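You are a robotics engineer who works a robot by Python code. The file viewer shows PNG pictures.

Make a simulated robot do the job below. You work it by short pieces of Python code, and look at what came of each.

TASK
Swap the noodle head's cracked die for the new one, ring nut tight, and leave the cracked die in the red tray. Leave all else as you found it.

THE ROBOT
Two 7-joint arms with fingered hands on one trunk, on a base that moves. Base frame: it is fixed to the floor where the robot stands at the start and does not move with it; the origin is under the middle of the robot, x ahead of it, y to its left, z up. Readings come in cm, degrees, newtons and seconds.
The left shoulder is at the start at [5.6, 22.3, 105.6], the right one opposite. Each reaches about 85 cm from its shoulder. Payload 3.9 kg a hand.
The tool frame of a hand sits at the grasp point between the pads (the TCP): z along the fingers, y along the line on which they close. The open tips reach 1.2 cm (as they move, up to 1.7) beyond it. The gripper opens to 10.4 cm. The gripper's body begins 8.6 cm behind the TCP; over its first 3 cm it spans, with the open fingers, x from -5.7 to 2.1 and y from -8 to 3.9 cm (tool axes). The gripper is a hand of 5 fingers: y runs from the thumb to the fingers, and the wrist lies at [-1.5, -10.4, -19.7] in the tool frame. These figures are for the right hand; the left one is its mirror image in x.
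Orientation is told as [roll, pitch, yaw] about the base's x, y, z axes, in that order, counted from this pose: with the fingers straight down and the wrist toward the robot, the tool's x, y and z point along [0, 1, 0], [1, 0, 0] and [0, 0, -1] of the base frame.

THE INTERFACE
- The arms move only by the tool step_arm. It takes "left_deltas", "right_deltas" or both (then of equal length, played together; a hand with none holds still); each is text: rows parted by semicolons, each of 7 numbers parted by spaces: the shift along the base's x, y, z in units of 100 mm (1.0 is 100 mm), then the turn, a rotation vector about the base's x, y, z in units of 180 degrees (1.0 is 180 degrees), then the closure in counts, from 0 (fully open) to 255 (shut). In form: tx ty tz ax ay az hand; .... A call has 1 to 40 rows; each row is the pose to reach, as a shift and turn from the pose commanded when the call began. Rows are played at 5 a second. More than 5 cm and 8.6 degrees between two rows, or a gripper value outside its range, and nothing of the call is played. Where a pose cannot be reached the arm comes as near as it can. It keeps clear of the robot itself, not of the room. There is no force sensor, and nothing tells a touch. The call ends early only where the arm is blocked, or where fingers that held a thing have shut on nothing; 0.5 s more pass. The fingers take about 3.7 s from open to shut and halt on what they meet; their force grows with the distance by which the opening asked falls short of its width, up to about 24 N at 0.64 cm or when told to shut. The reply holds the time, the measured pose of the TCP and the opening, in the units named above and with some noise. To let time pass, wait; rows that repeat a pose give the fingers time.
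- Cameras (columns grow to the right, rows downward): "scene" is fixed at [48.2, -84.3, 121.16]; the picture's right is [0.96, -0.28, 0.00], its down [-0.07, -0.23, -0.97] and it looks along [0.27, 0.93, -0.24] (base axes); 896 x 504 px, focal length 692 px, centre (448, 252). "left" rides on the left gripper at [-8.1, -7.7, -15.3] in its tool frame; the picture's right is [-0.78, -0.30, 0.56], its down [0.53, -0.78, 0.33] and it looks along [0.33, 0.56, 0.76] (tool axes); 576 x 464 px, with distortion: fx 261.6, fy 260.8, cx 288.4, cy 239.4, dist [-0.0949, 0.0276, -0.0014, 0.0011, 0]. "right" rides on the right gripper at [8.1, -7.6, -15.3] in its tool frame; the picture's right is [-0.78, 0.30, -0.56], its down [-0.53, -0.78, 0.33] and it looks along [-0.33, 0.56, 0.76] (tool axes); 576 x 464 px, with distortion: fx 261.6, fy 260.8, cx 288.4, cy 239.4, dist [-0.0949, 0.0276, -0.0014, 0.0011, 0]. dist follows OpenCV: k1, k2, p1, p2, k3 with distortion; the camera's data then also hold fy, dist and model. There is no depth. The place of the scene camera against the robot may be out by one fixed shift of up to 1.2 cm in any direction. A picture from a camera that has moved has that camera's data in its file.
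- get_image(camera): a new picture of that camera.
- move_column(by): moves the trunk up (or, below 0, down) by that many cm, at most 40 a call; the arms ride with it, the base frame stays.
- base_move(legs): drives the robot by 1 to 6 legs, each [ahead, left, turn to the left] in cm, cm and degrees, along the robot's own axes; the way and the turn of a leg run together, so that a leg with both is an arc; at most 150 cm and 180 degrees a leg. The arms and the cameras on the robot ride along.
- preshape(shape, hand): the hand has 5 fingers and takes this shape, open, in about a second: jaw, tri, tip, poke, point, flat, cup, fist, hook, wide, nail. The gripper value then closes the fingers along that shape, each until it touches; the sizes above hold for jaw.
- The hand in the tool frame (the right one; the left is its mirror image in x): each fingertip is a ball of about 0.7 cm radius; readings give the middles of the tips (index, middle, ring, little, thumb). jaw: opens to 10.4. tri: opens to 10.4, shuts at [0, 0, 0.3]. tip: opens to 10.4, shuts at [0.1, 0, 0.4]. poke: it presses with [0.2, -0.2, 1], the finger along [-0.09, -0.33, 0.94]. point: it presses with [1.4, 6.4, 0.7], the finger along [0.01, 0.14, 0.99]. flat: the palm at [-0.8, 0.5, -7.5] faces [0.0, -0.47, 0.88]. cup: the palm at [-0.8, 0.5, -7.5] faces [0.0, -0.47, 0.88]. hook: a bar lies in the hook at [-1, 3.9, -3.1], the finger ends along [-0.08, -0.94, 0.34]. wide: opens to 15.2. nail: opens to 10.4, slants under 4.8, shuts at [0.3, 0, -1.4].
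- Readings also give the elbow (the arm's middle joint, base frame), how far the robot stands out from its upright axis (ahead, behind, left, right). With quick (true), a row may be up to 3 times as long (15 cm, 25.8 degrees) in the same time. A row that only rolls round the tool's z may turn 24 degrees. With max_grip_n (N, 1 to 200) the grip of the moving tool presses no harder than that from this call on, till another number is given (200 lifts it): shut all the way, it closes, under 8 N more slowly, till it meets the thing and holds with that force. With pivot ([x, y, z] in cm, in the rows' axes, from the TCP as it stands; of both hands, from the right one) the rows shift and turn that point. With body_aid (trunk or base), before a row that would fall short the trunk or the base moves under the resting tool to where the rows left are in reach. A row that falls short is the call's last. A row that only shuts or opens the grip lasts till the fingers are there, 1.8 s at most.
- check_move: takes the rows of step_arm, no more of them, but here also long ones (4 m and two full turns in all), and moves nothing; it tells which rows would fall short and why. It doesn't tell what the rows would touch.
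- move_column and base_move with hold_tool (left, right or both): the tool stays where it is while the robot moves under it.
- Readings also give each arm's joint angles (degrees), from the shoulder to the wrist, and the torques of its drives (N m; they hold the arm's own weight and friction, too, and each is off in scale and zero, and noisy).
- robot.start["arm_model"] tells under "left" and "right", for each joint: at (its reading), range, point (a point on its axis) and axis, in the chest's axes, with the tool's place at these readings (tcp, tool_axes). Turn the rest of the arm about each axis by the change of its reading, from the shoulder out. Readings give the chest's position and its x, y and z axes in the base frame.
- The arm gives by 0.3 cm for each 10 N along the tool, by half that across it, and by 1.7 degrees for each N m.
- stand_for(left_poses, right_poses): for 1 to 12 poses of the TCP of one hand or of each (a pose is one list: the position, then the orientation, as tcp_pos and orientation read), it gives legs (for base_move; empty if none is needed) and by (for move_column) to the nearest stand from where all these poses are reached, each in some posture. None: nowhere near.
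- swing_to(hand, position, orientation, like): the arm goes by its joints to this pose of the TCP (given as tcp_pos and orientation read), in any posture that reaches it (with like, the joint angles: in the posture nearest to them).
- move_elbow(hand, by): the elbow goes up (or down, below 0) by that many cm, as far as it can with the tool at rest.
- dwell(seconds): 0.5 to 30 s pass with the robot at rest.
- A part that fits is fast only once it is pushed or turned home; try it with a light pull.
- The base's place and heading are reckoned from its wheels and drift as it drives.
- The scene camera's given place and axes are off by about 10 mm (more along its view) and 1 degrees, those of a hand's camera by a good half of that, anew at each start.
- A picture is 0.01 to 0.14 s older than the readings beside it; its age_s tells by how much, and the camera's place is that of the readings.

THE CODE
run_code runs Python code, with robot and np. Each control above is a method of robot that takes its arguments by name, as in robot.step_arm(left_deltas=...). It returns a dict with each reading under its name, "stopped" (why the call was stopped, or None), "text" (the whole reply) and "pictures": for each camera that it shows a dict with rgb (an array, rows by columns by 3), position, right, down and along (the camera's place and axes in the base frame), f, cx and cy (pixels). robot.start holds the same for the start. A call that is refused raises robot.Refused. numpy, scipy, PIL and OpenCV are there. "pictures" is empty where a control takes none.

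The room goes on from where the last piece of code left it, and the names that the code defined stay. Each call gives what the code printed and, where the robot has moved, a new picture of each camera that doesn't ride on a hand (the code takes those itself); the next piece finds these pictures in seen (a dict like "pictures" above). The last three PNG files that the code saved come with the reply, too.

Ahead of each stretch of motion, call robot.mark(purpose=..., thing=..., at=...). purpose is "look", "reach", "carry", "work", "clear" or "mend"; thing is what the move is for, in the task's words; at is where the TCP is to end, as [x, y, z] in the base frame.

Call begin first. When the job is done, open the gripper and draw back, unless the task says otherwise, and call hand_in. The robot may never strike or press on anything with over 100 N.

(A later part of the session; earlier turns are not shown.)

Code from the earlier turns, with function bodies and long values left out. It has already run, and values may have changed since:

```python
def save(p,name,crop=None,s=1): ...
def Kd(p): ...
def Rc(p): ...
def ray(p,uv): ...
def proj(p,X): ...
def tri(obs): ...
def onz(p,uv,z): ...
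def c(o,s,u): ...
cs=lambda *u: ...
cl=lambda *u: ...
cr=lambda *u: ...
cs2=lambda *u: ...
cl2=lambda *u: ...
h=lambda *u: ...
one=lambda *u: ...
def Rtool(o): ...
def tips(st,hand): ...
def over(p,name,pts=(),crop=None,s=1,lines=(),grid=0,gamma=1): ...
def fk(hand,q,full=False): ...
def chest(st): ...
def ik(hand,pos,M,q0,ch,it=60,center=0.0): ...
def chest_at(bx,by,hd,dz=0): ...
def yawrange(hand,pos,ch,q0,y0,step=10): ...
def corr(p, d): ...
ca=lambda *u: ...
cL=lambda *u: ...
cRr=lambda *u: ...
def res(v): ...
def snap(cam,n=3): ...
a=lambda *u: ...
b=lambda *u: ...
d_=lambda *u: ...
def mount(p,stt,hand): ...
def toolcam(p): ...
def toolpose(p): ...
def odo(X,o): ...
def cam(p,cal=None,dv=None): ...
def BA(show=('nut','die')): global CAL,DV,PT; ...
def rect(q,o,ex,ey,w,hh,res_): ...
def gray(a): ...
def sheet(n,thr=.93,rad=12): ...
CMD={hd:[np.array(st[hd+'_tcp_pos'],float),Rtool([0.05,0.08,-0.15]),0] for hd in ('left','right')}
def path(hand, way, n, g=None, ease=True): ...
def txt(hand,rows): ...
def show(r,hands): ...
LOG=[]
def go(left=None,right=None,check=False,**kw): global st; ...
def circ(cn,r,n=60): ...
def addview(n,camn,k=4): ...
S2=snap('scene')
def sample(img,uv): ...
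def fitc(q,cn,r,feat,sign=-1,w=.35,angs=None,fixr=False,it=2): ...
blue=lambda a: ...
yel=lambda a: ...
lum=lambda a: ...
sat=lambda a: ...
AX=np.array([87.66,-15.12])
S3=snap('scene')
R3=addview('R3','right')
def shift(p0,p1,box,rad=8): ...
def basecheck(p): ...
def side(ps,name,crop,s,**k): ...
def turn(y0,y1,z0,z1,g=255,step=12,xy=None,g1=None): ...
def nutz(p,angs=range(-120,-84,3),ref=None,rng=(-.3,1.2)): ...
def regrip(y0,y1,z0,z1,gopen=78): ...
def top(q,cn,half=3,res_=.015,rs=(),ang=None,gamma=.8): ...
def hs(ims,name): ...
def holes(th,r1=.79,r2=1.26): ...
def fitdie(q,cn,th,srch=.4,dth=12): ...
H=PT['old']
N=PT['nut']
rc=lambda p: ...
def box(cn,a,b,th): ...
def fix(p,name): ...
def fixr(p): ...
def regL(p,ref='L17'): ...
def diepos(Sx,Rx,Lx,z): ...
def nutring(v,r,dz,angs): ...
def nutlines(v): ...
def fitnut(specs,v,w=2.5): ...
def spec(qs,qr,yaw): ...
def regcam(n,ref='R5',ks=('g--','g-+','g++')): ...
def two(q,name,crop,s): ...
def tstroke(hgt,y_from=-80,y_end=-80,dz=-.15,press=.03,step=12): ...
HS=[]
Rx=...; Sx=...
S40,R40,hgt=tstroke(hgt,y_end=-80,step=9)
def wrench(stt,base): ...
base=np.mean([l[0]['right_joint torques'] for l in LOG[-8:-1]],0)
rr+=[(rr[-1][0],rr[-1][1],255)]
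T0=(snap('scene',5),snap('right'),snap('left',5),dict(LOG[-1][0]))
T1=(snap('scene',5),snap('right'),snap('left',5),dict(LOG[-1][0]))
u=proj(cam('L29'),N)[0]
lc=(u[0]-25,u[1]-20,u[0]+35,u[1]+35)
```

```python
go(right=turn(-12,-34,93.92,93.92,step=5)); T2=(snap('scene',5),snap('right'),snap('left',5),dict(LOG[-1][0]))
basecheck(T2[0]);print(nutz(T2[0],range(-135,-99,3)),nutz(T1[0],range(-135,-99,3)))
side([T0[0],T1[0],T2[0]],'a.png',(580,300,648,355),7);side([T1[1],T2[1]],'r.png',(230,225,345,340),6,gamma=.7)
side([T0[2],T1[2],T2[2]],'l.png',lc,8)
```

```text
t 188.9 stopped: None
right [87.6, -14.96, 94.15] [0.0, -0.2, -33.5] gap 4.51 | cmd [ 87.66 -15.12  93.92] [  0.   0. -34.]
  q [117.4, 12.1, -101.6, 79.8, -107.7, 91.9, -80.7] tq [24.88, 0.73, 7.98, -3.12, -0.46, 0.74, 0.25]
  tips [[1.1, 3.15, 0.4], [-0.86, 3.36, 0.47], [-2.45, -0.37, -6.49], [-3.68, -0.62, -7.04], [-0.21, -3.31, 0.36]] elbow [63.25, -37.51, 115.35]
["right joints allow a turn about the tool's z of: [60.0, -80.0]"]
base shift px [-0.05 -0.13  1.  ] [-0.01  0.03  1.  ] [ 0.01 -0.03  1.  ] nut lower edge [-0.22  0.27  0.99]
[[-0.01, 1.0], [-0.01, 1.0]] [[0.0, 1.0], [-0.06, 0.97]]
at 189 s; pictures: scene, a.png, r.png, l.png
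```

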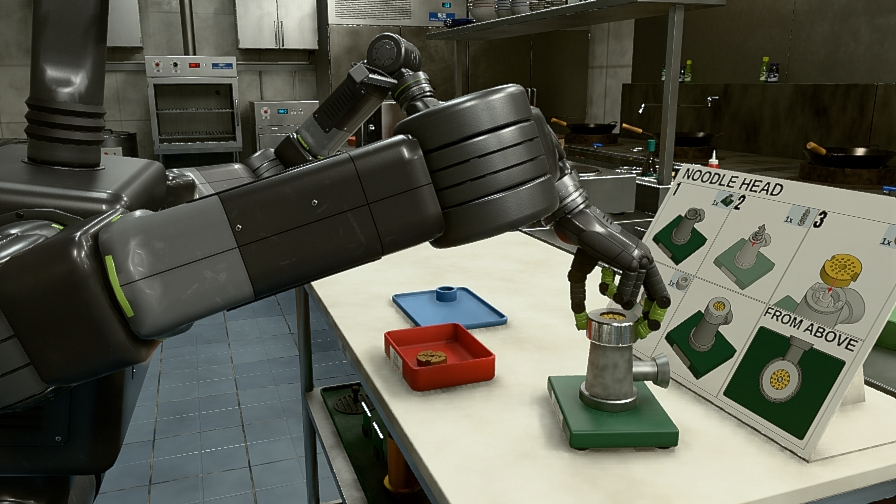

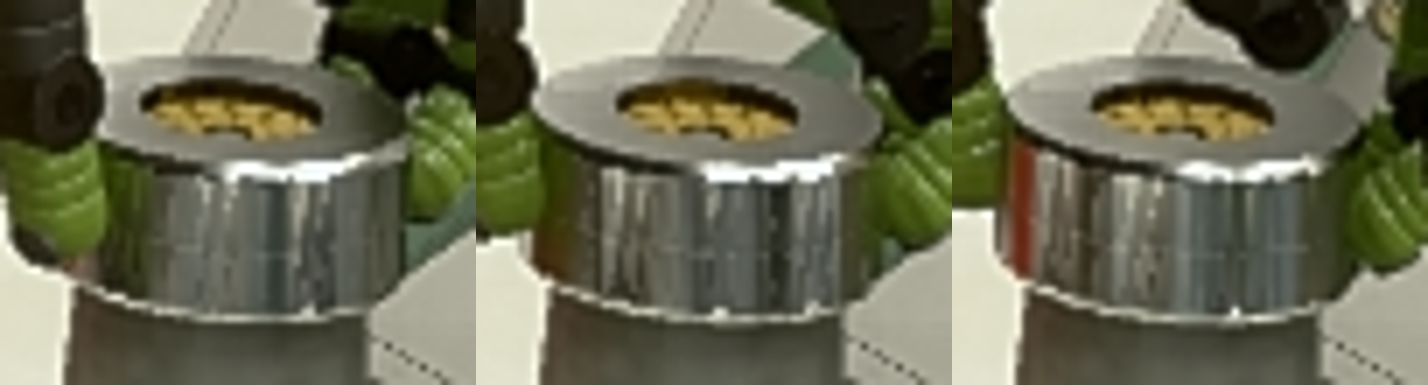

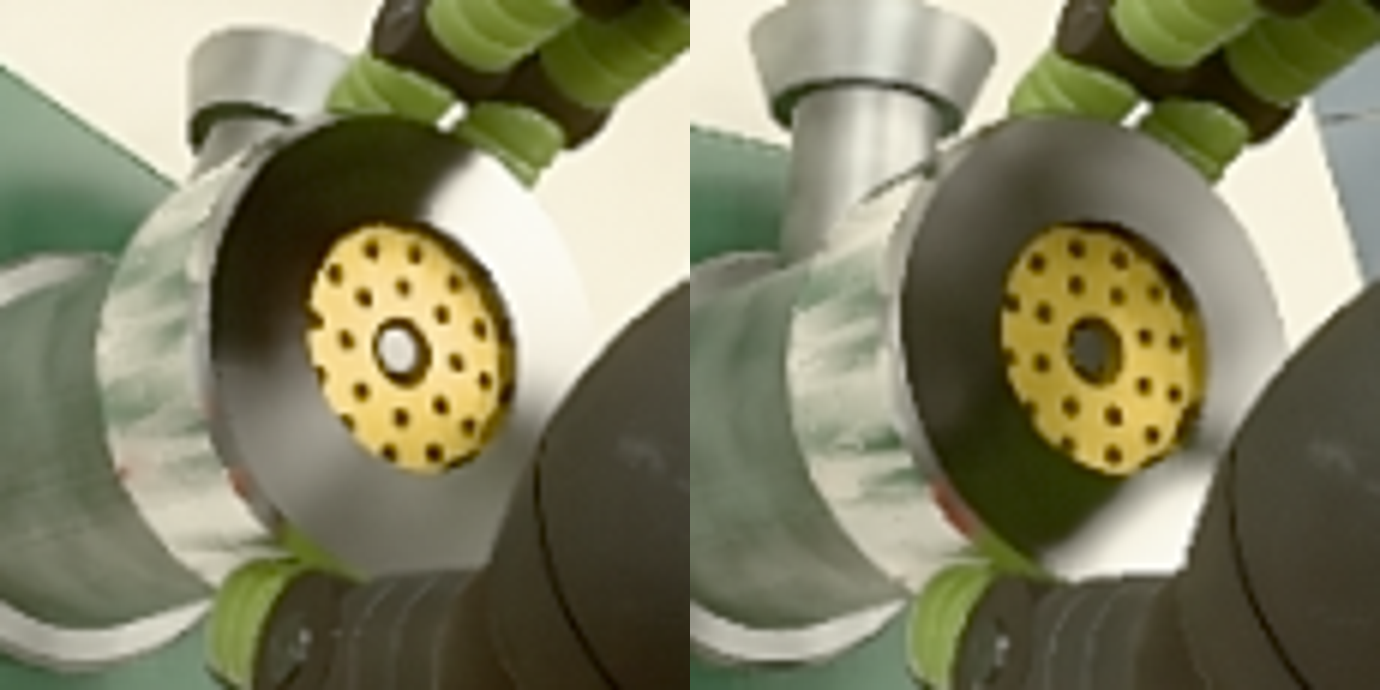

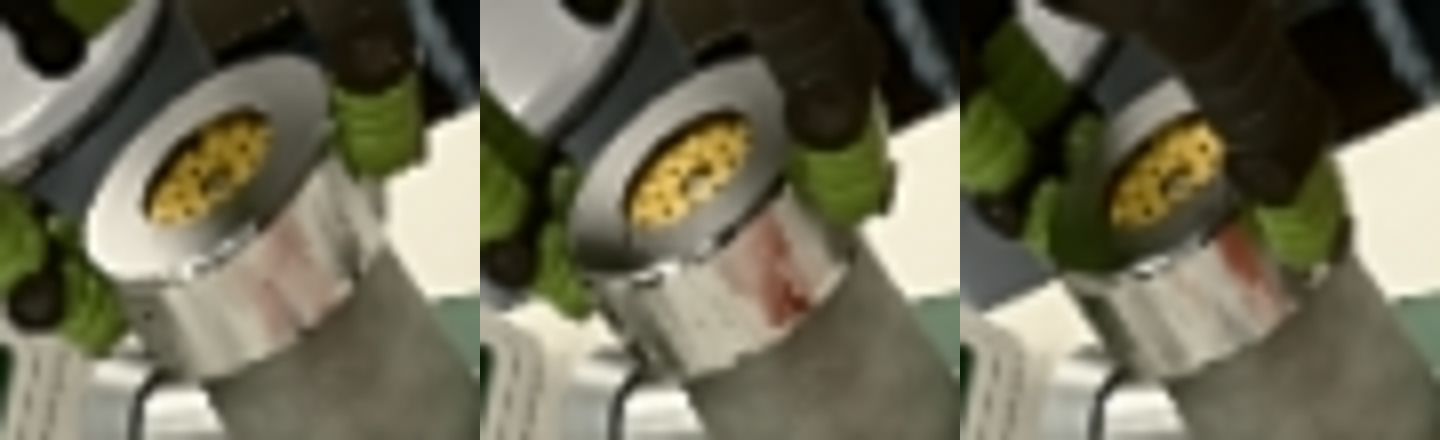

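```python
go(right=turn(-34,-46,93.92,93.92,step=4)); T3=(snap('scene',5),snap('right'),snap('left',5),dict(LOG[-1][0]))
basecheck(T3[0]);print(nutz(T3[0],range(-135,-99,3)))
side([S2,T2[0],T3[0]],'a.png',(580,300,648,355),7);side([T2[1],T3[1]],'r.png',(230,225,345,340),6,gamma=.7)
side([T1[2],T2[2],T3[2]],'l.png',lc,8)
```

```text
t 189.9 stopped: None
right [87.61, -14.99, 94.18] [-0.2, -0.2, -44.6] gap 4.42 | cmd [ 87.66 -15.12  93.92] [  0.   0. -46.]
  q [117.0, 8.1, -102.0, 74.2, -105.8, 97.8, -73.1] tq [24.7, 1.41, 7.31, -3.87, -0.29, 1.06, 0.4]
  tips [[1.11, 3.13, 0.43], [-0.9, 3.21, 0.44], [-2.45, -0.37, -6.49], [-3.68, -0.62, -7.04], [-0.34, -3.41, 0.26]] elbow [63.71, -34.8, 115.67]
["right joints allow a turn about the tool's z of: [50.0, -90.0]"]
base shift px [-0.01 -0.13  1.  ] [-0.    0.02  1.  ] [ 0.01 -0.03  1.  ] nut lower edge [-0.22  0.28  0.99]
[[-0.01, 1.0], [-0.06, 0.97]]
at 190 s; pictures: scene, a.png, r.png, l.png
```

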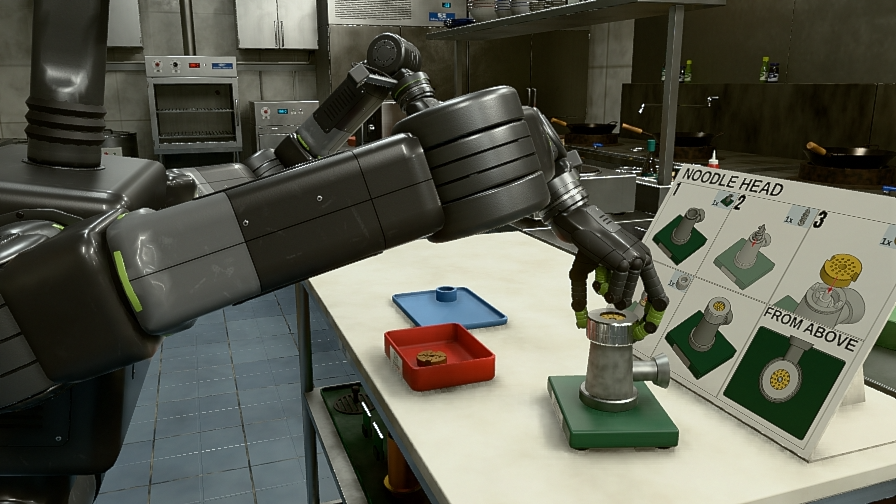

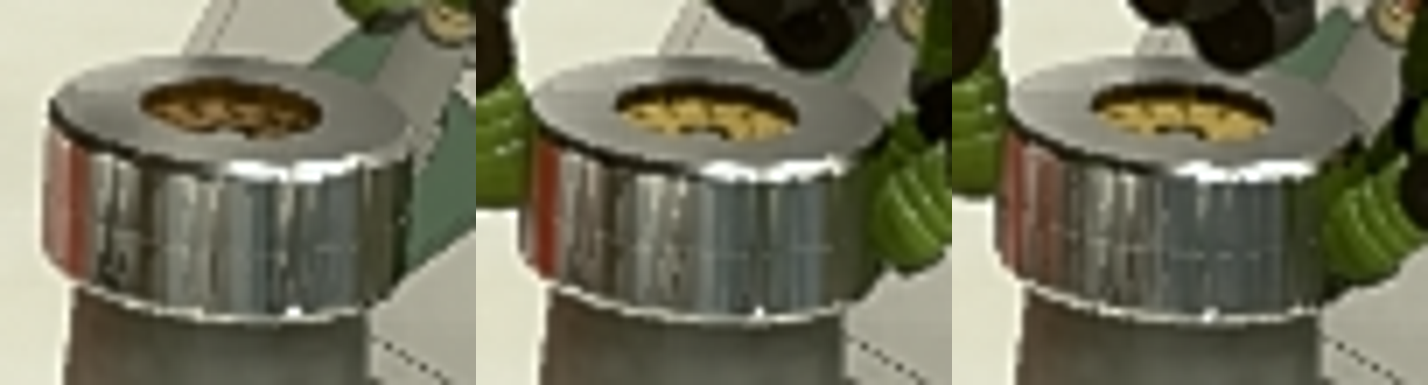

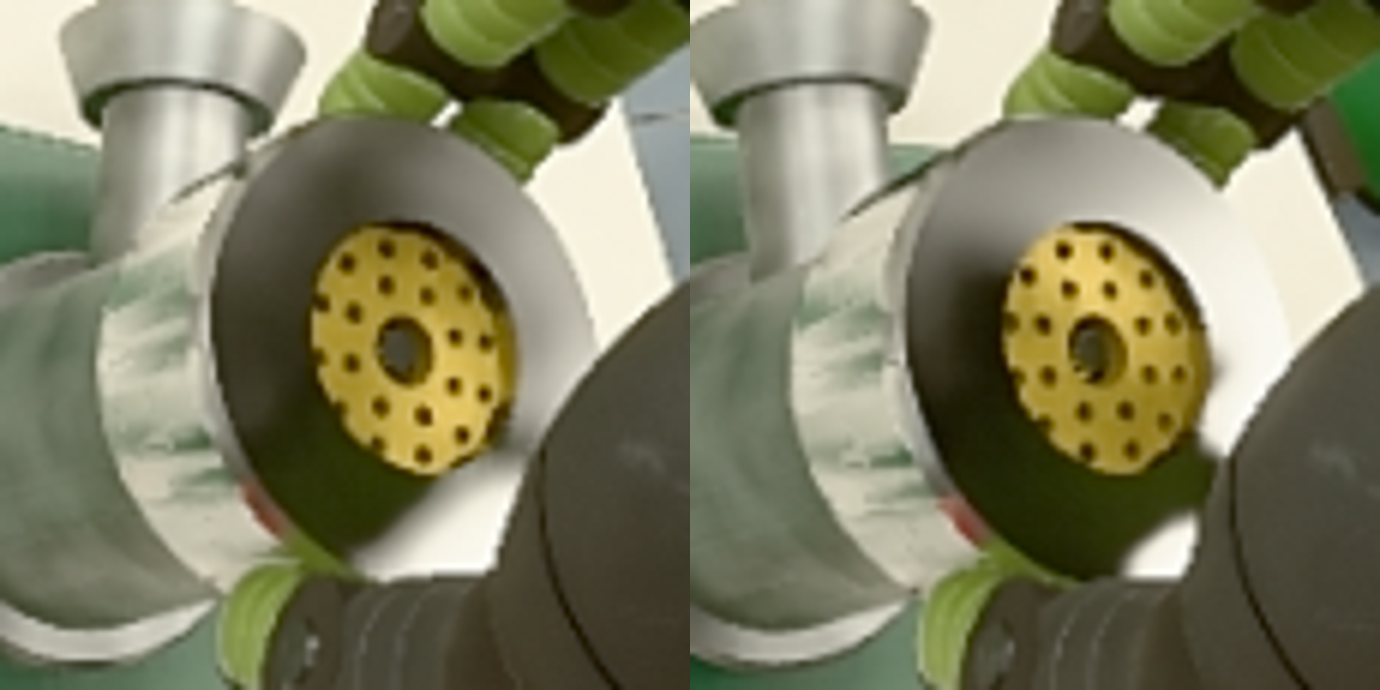

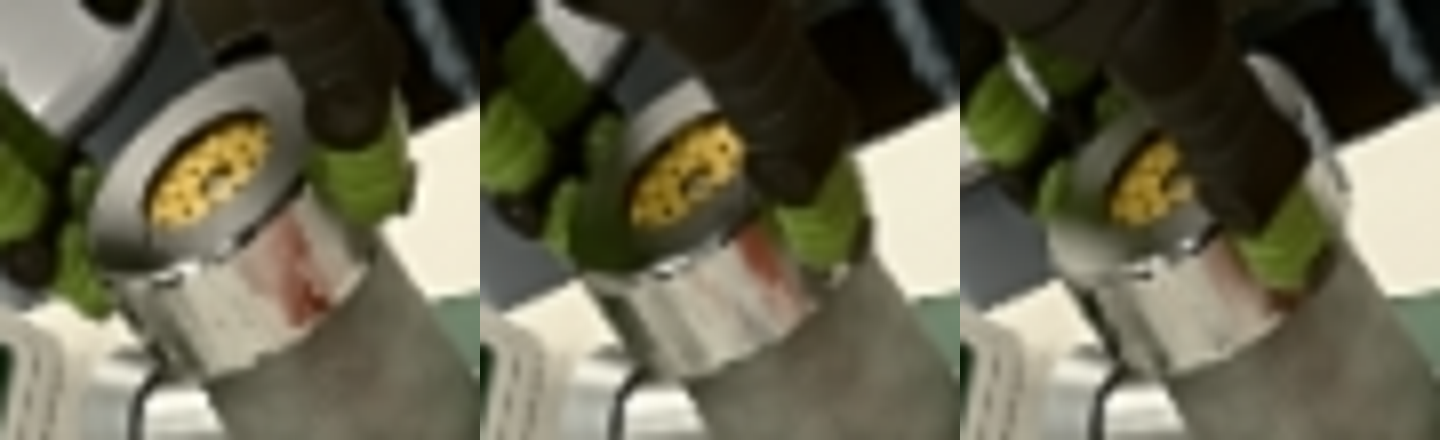

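```python
go(right=turn(-46,-60,93.92,93.92,step=4)); T4=(snap('scene',5),snap('right'),snap('left',5),dict(LOG[-1][0]))
basecheck(T4[0]);print(nutz(T4[0],range(-145,-110,3)))
side([T2[0],T3[0],T4[0]],'a.png',(580,300,648,355),7);side([T3[1],T4[1]],'r.png',(230,225,345,340),6,gamma=.7)
```

```text
t 191.3 stopped: None
right [87.49, -15.23, 94.07] [-0.6, -0.2, -58.6] gap 4.43 | cmd [ 87.66 -15.12  93.92] [  0.   0. -60.]
  q [116.0, 3.3, -102.3, 65.8, -102.9, 104.7, -65.0] tq [25.06, 0.08, 8.17, -4.59, -0.79, -0.49, 0.58]
  tips [[0.89, 3.15, 0.34], [-0.98, 3.1, 0.42], [-2.45, -0.37, -6.49], [-3.68, -0.62, -7.04], [-0.34, -3.41, 0.26]] elbow [64.12, -32.42, 114.94]
["right joints allow a turn about the tool's z of: [40.0, -100.0]"]
base shift px [-0.02 -0.09  1.  ] [-0.01  0.03  1.  ] [-0.   -0.03  1.  ] nut lower edge [-0.24  0.45  0.98]
[[-0.02, 0.99], [-0.01, 0.95]]
at 191 s; pictures: scene, a.png, r.png
```

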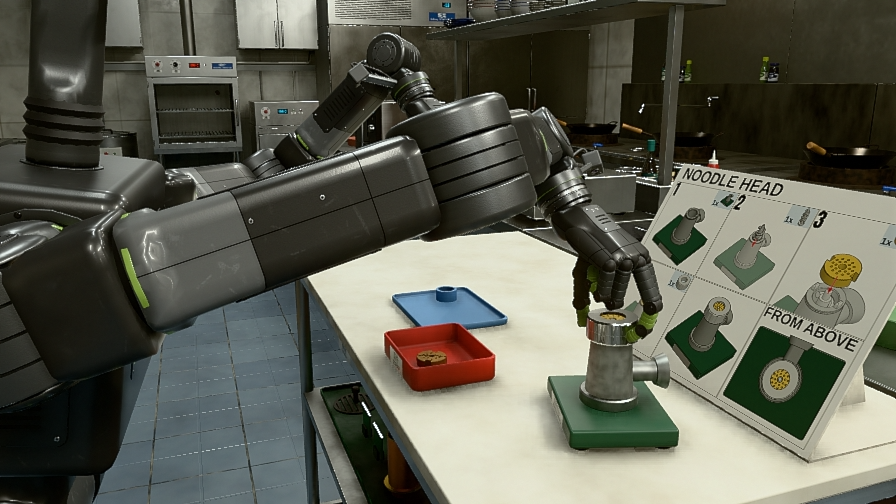

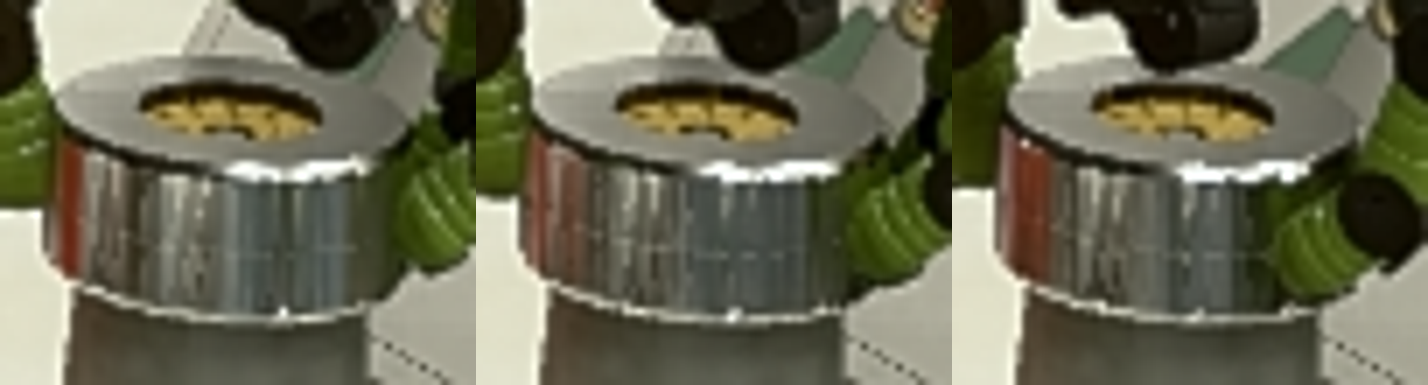

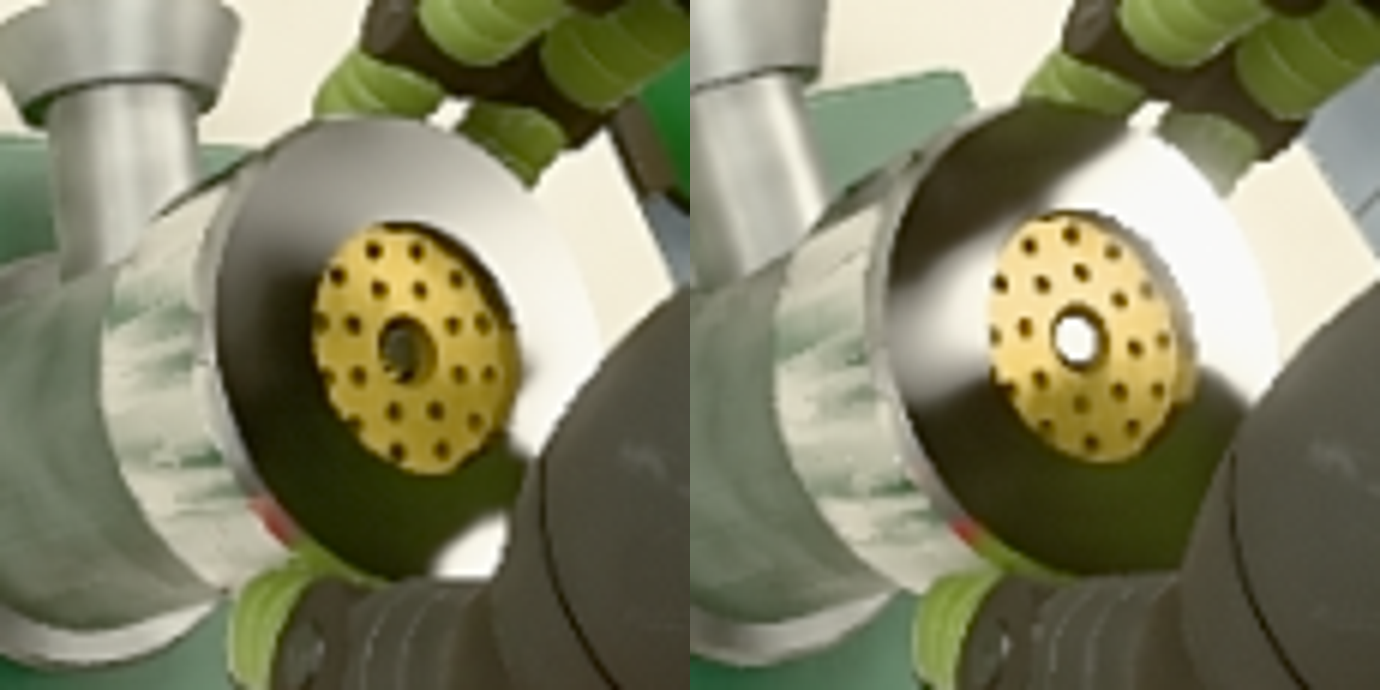

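```python
robot.mark(purpose='clear',thing='ring nut',at=[69,-33,107])
rr=[(CMD['right'][0].copy(),CMD['right'][1],65)]
pth=path('right',[([*AX,98.5],[0,0,-60]),([83,-20,103.5],[0,0,-42]),([69,-33,107],[0,0,0])],16)
rr+=[(p,M,65 if i<4 else max(0,65-8*(i-3))) for i,(p,M,g) in enumerate(pth)]
go(right=rr)
SE=snap('scene',5);RE=snap('right',5);LE=snap('left',5);basecheck(SE);print(nutz(SE),nutz(SE,range(-165,-125,3)))
print('red tray',shift(S2,SE,(400,365,500,395)),'blue tray',shift(S2,SE,(388,282,465,305)),'sheet',shift(S2,SE,(720,300,860,450)))
print(fitdie(cam(RE),H,75.7)[:4])
side([S2,SE],'a.png',(535,290,695,460),4.5);over(RE,'r.png',s=2);over(LE,'l.png',s=2)
```

```text
t 196.8 stopped: None
right [68.86, -32.97, 107.2] [-0.1, -0.1, 0.0] gap 10.12 | cmd [ 69. -33. 107.] [0. 0. 0.]
  q [141.5, 61.4, -93.0, 123.0, -87.2, 89.8, -118.5] tq [12.74, -3.99, 7.77, -5.21, -0.87, -0.44, 0.07]
  tips [[0.87, 5.8, 0.27], [-0.84, 5.87, 0.43], [-2.51, -0.71, -5.6], [-3.58, -0.79, -6.18], [0.01, -5.92, 0.16]] elbow [45.32, -60.11, 117.24]
["right joints allow a turn about the tool's z of: [150.0, -40.0]"]
base shift px [-0.07  0.02  1.  ] [-0.01  0.05  1.  ] [-0.01 -0.01  1.  ] nut lower edge [-0.15  0.18  0.99]
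[[-0.02, 0.99], [-0.01, 0.99]] [[-0.01, 1.0], [-0.04, 0.97]]
red tray [0.06 0.28 0.98] blue tray [-0.01 -0.02  1.  ] sheet [ 0.01 -0.    1.  ]
(array([ 87.68, -15.16,  94.79]), np.float64(73.5), [0.813, 1.238], 0.013)
at 197 s; pictures: scene, a.png, r.png, l.png
```

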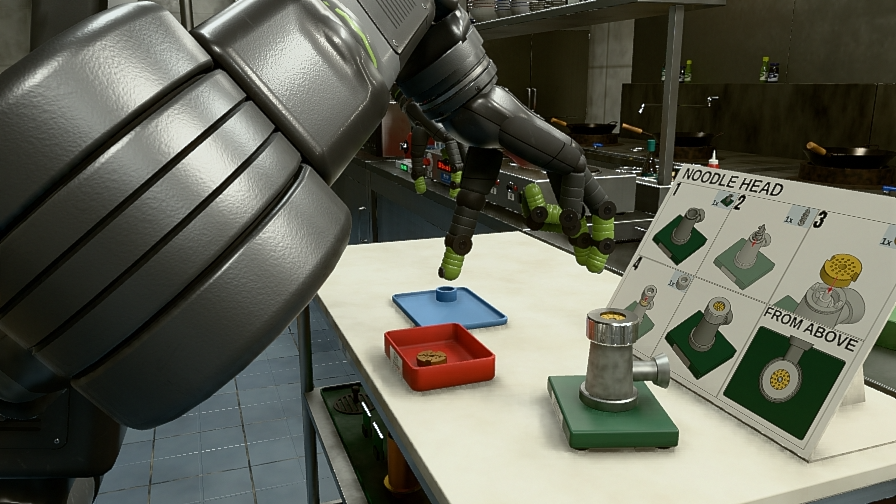

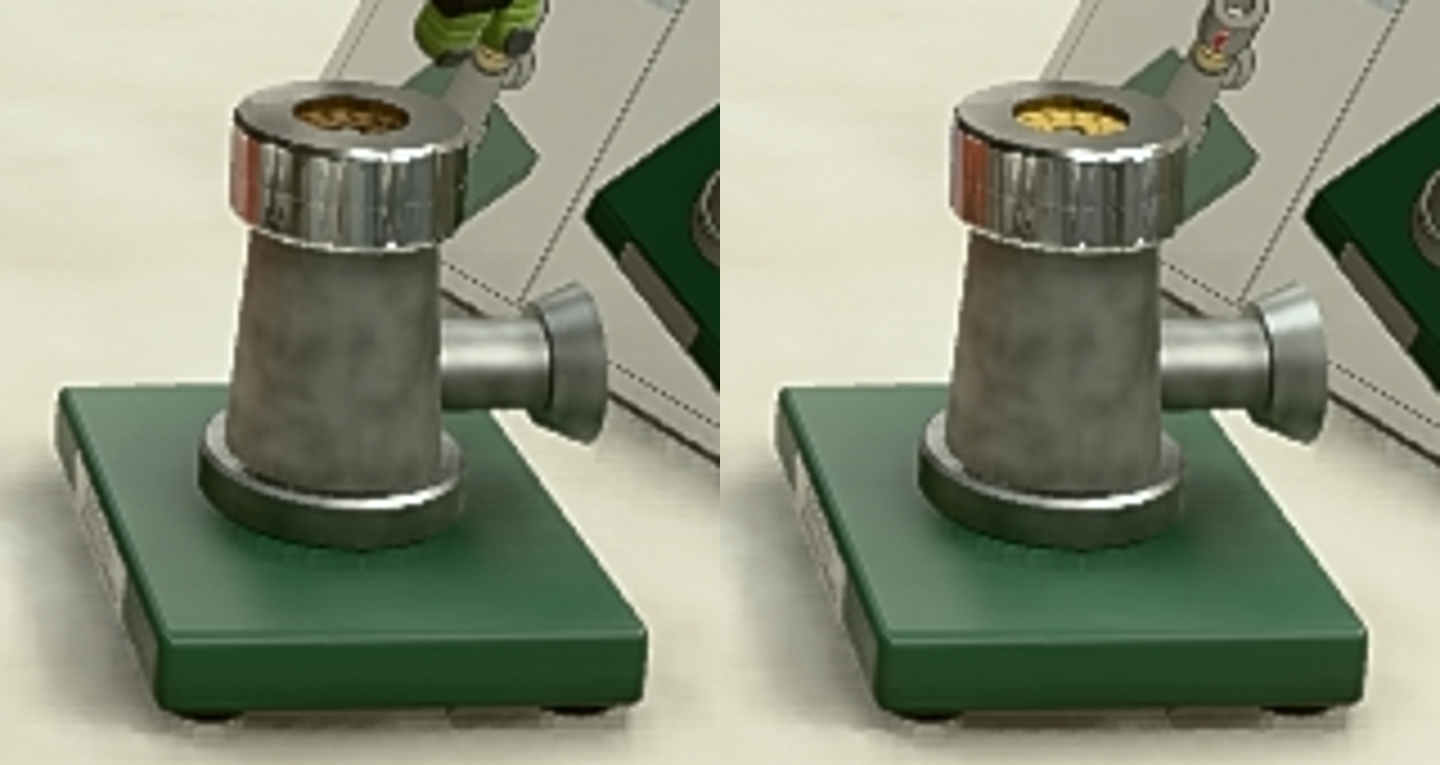

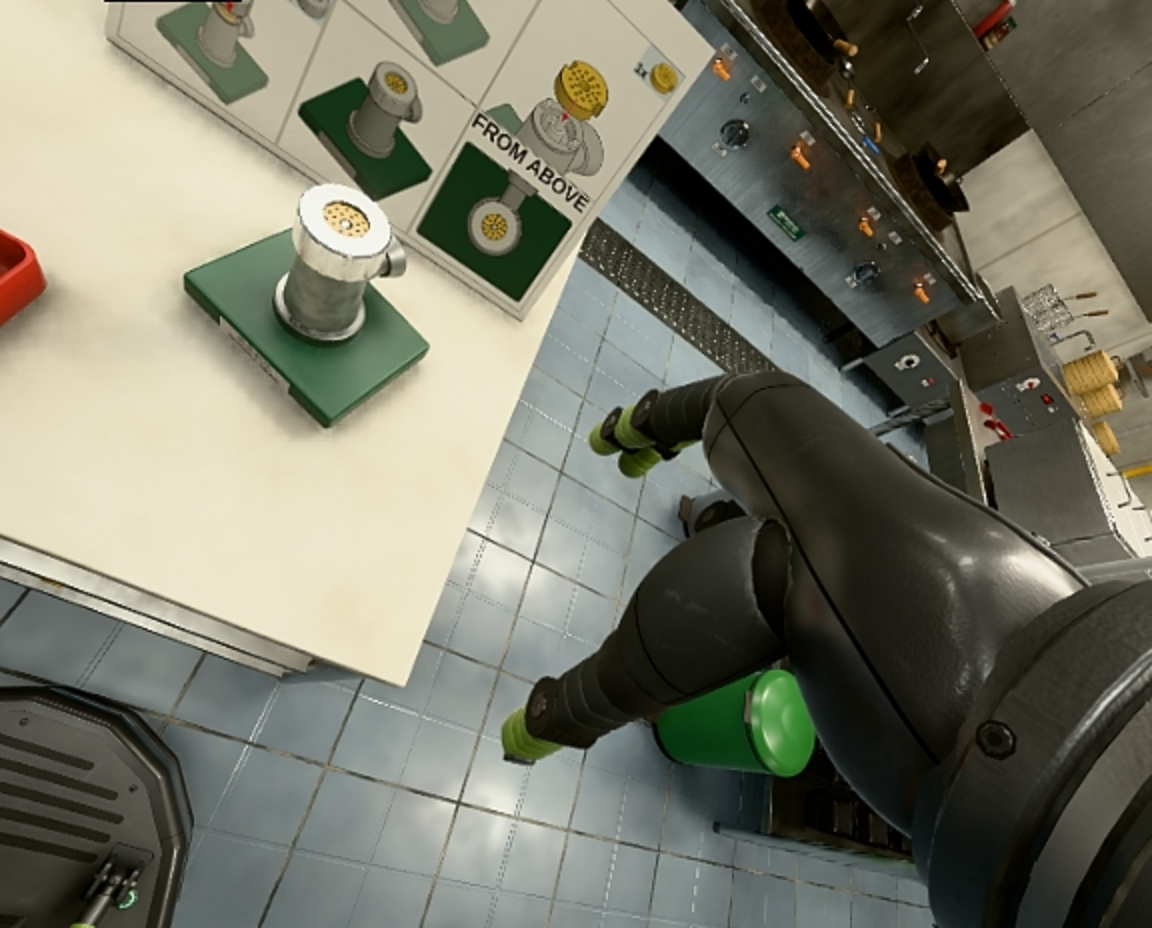

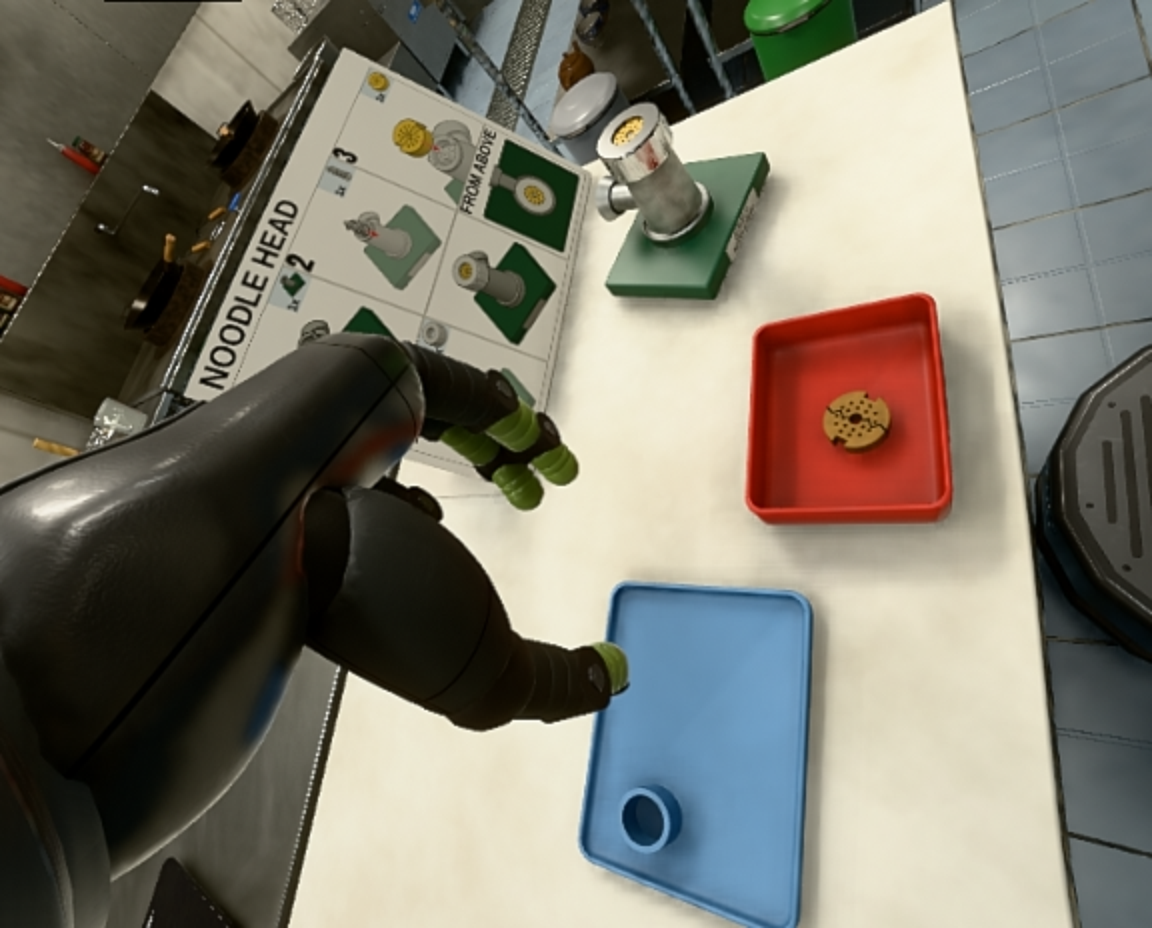

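Request:
hand_in()

```text
Handed in.
```

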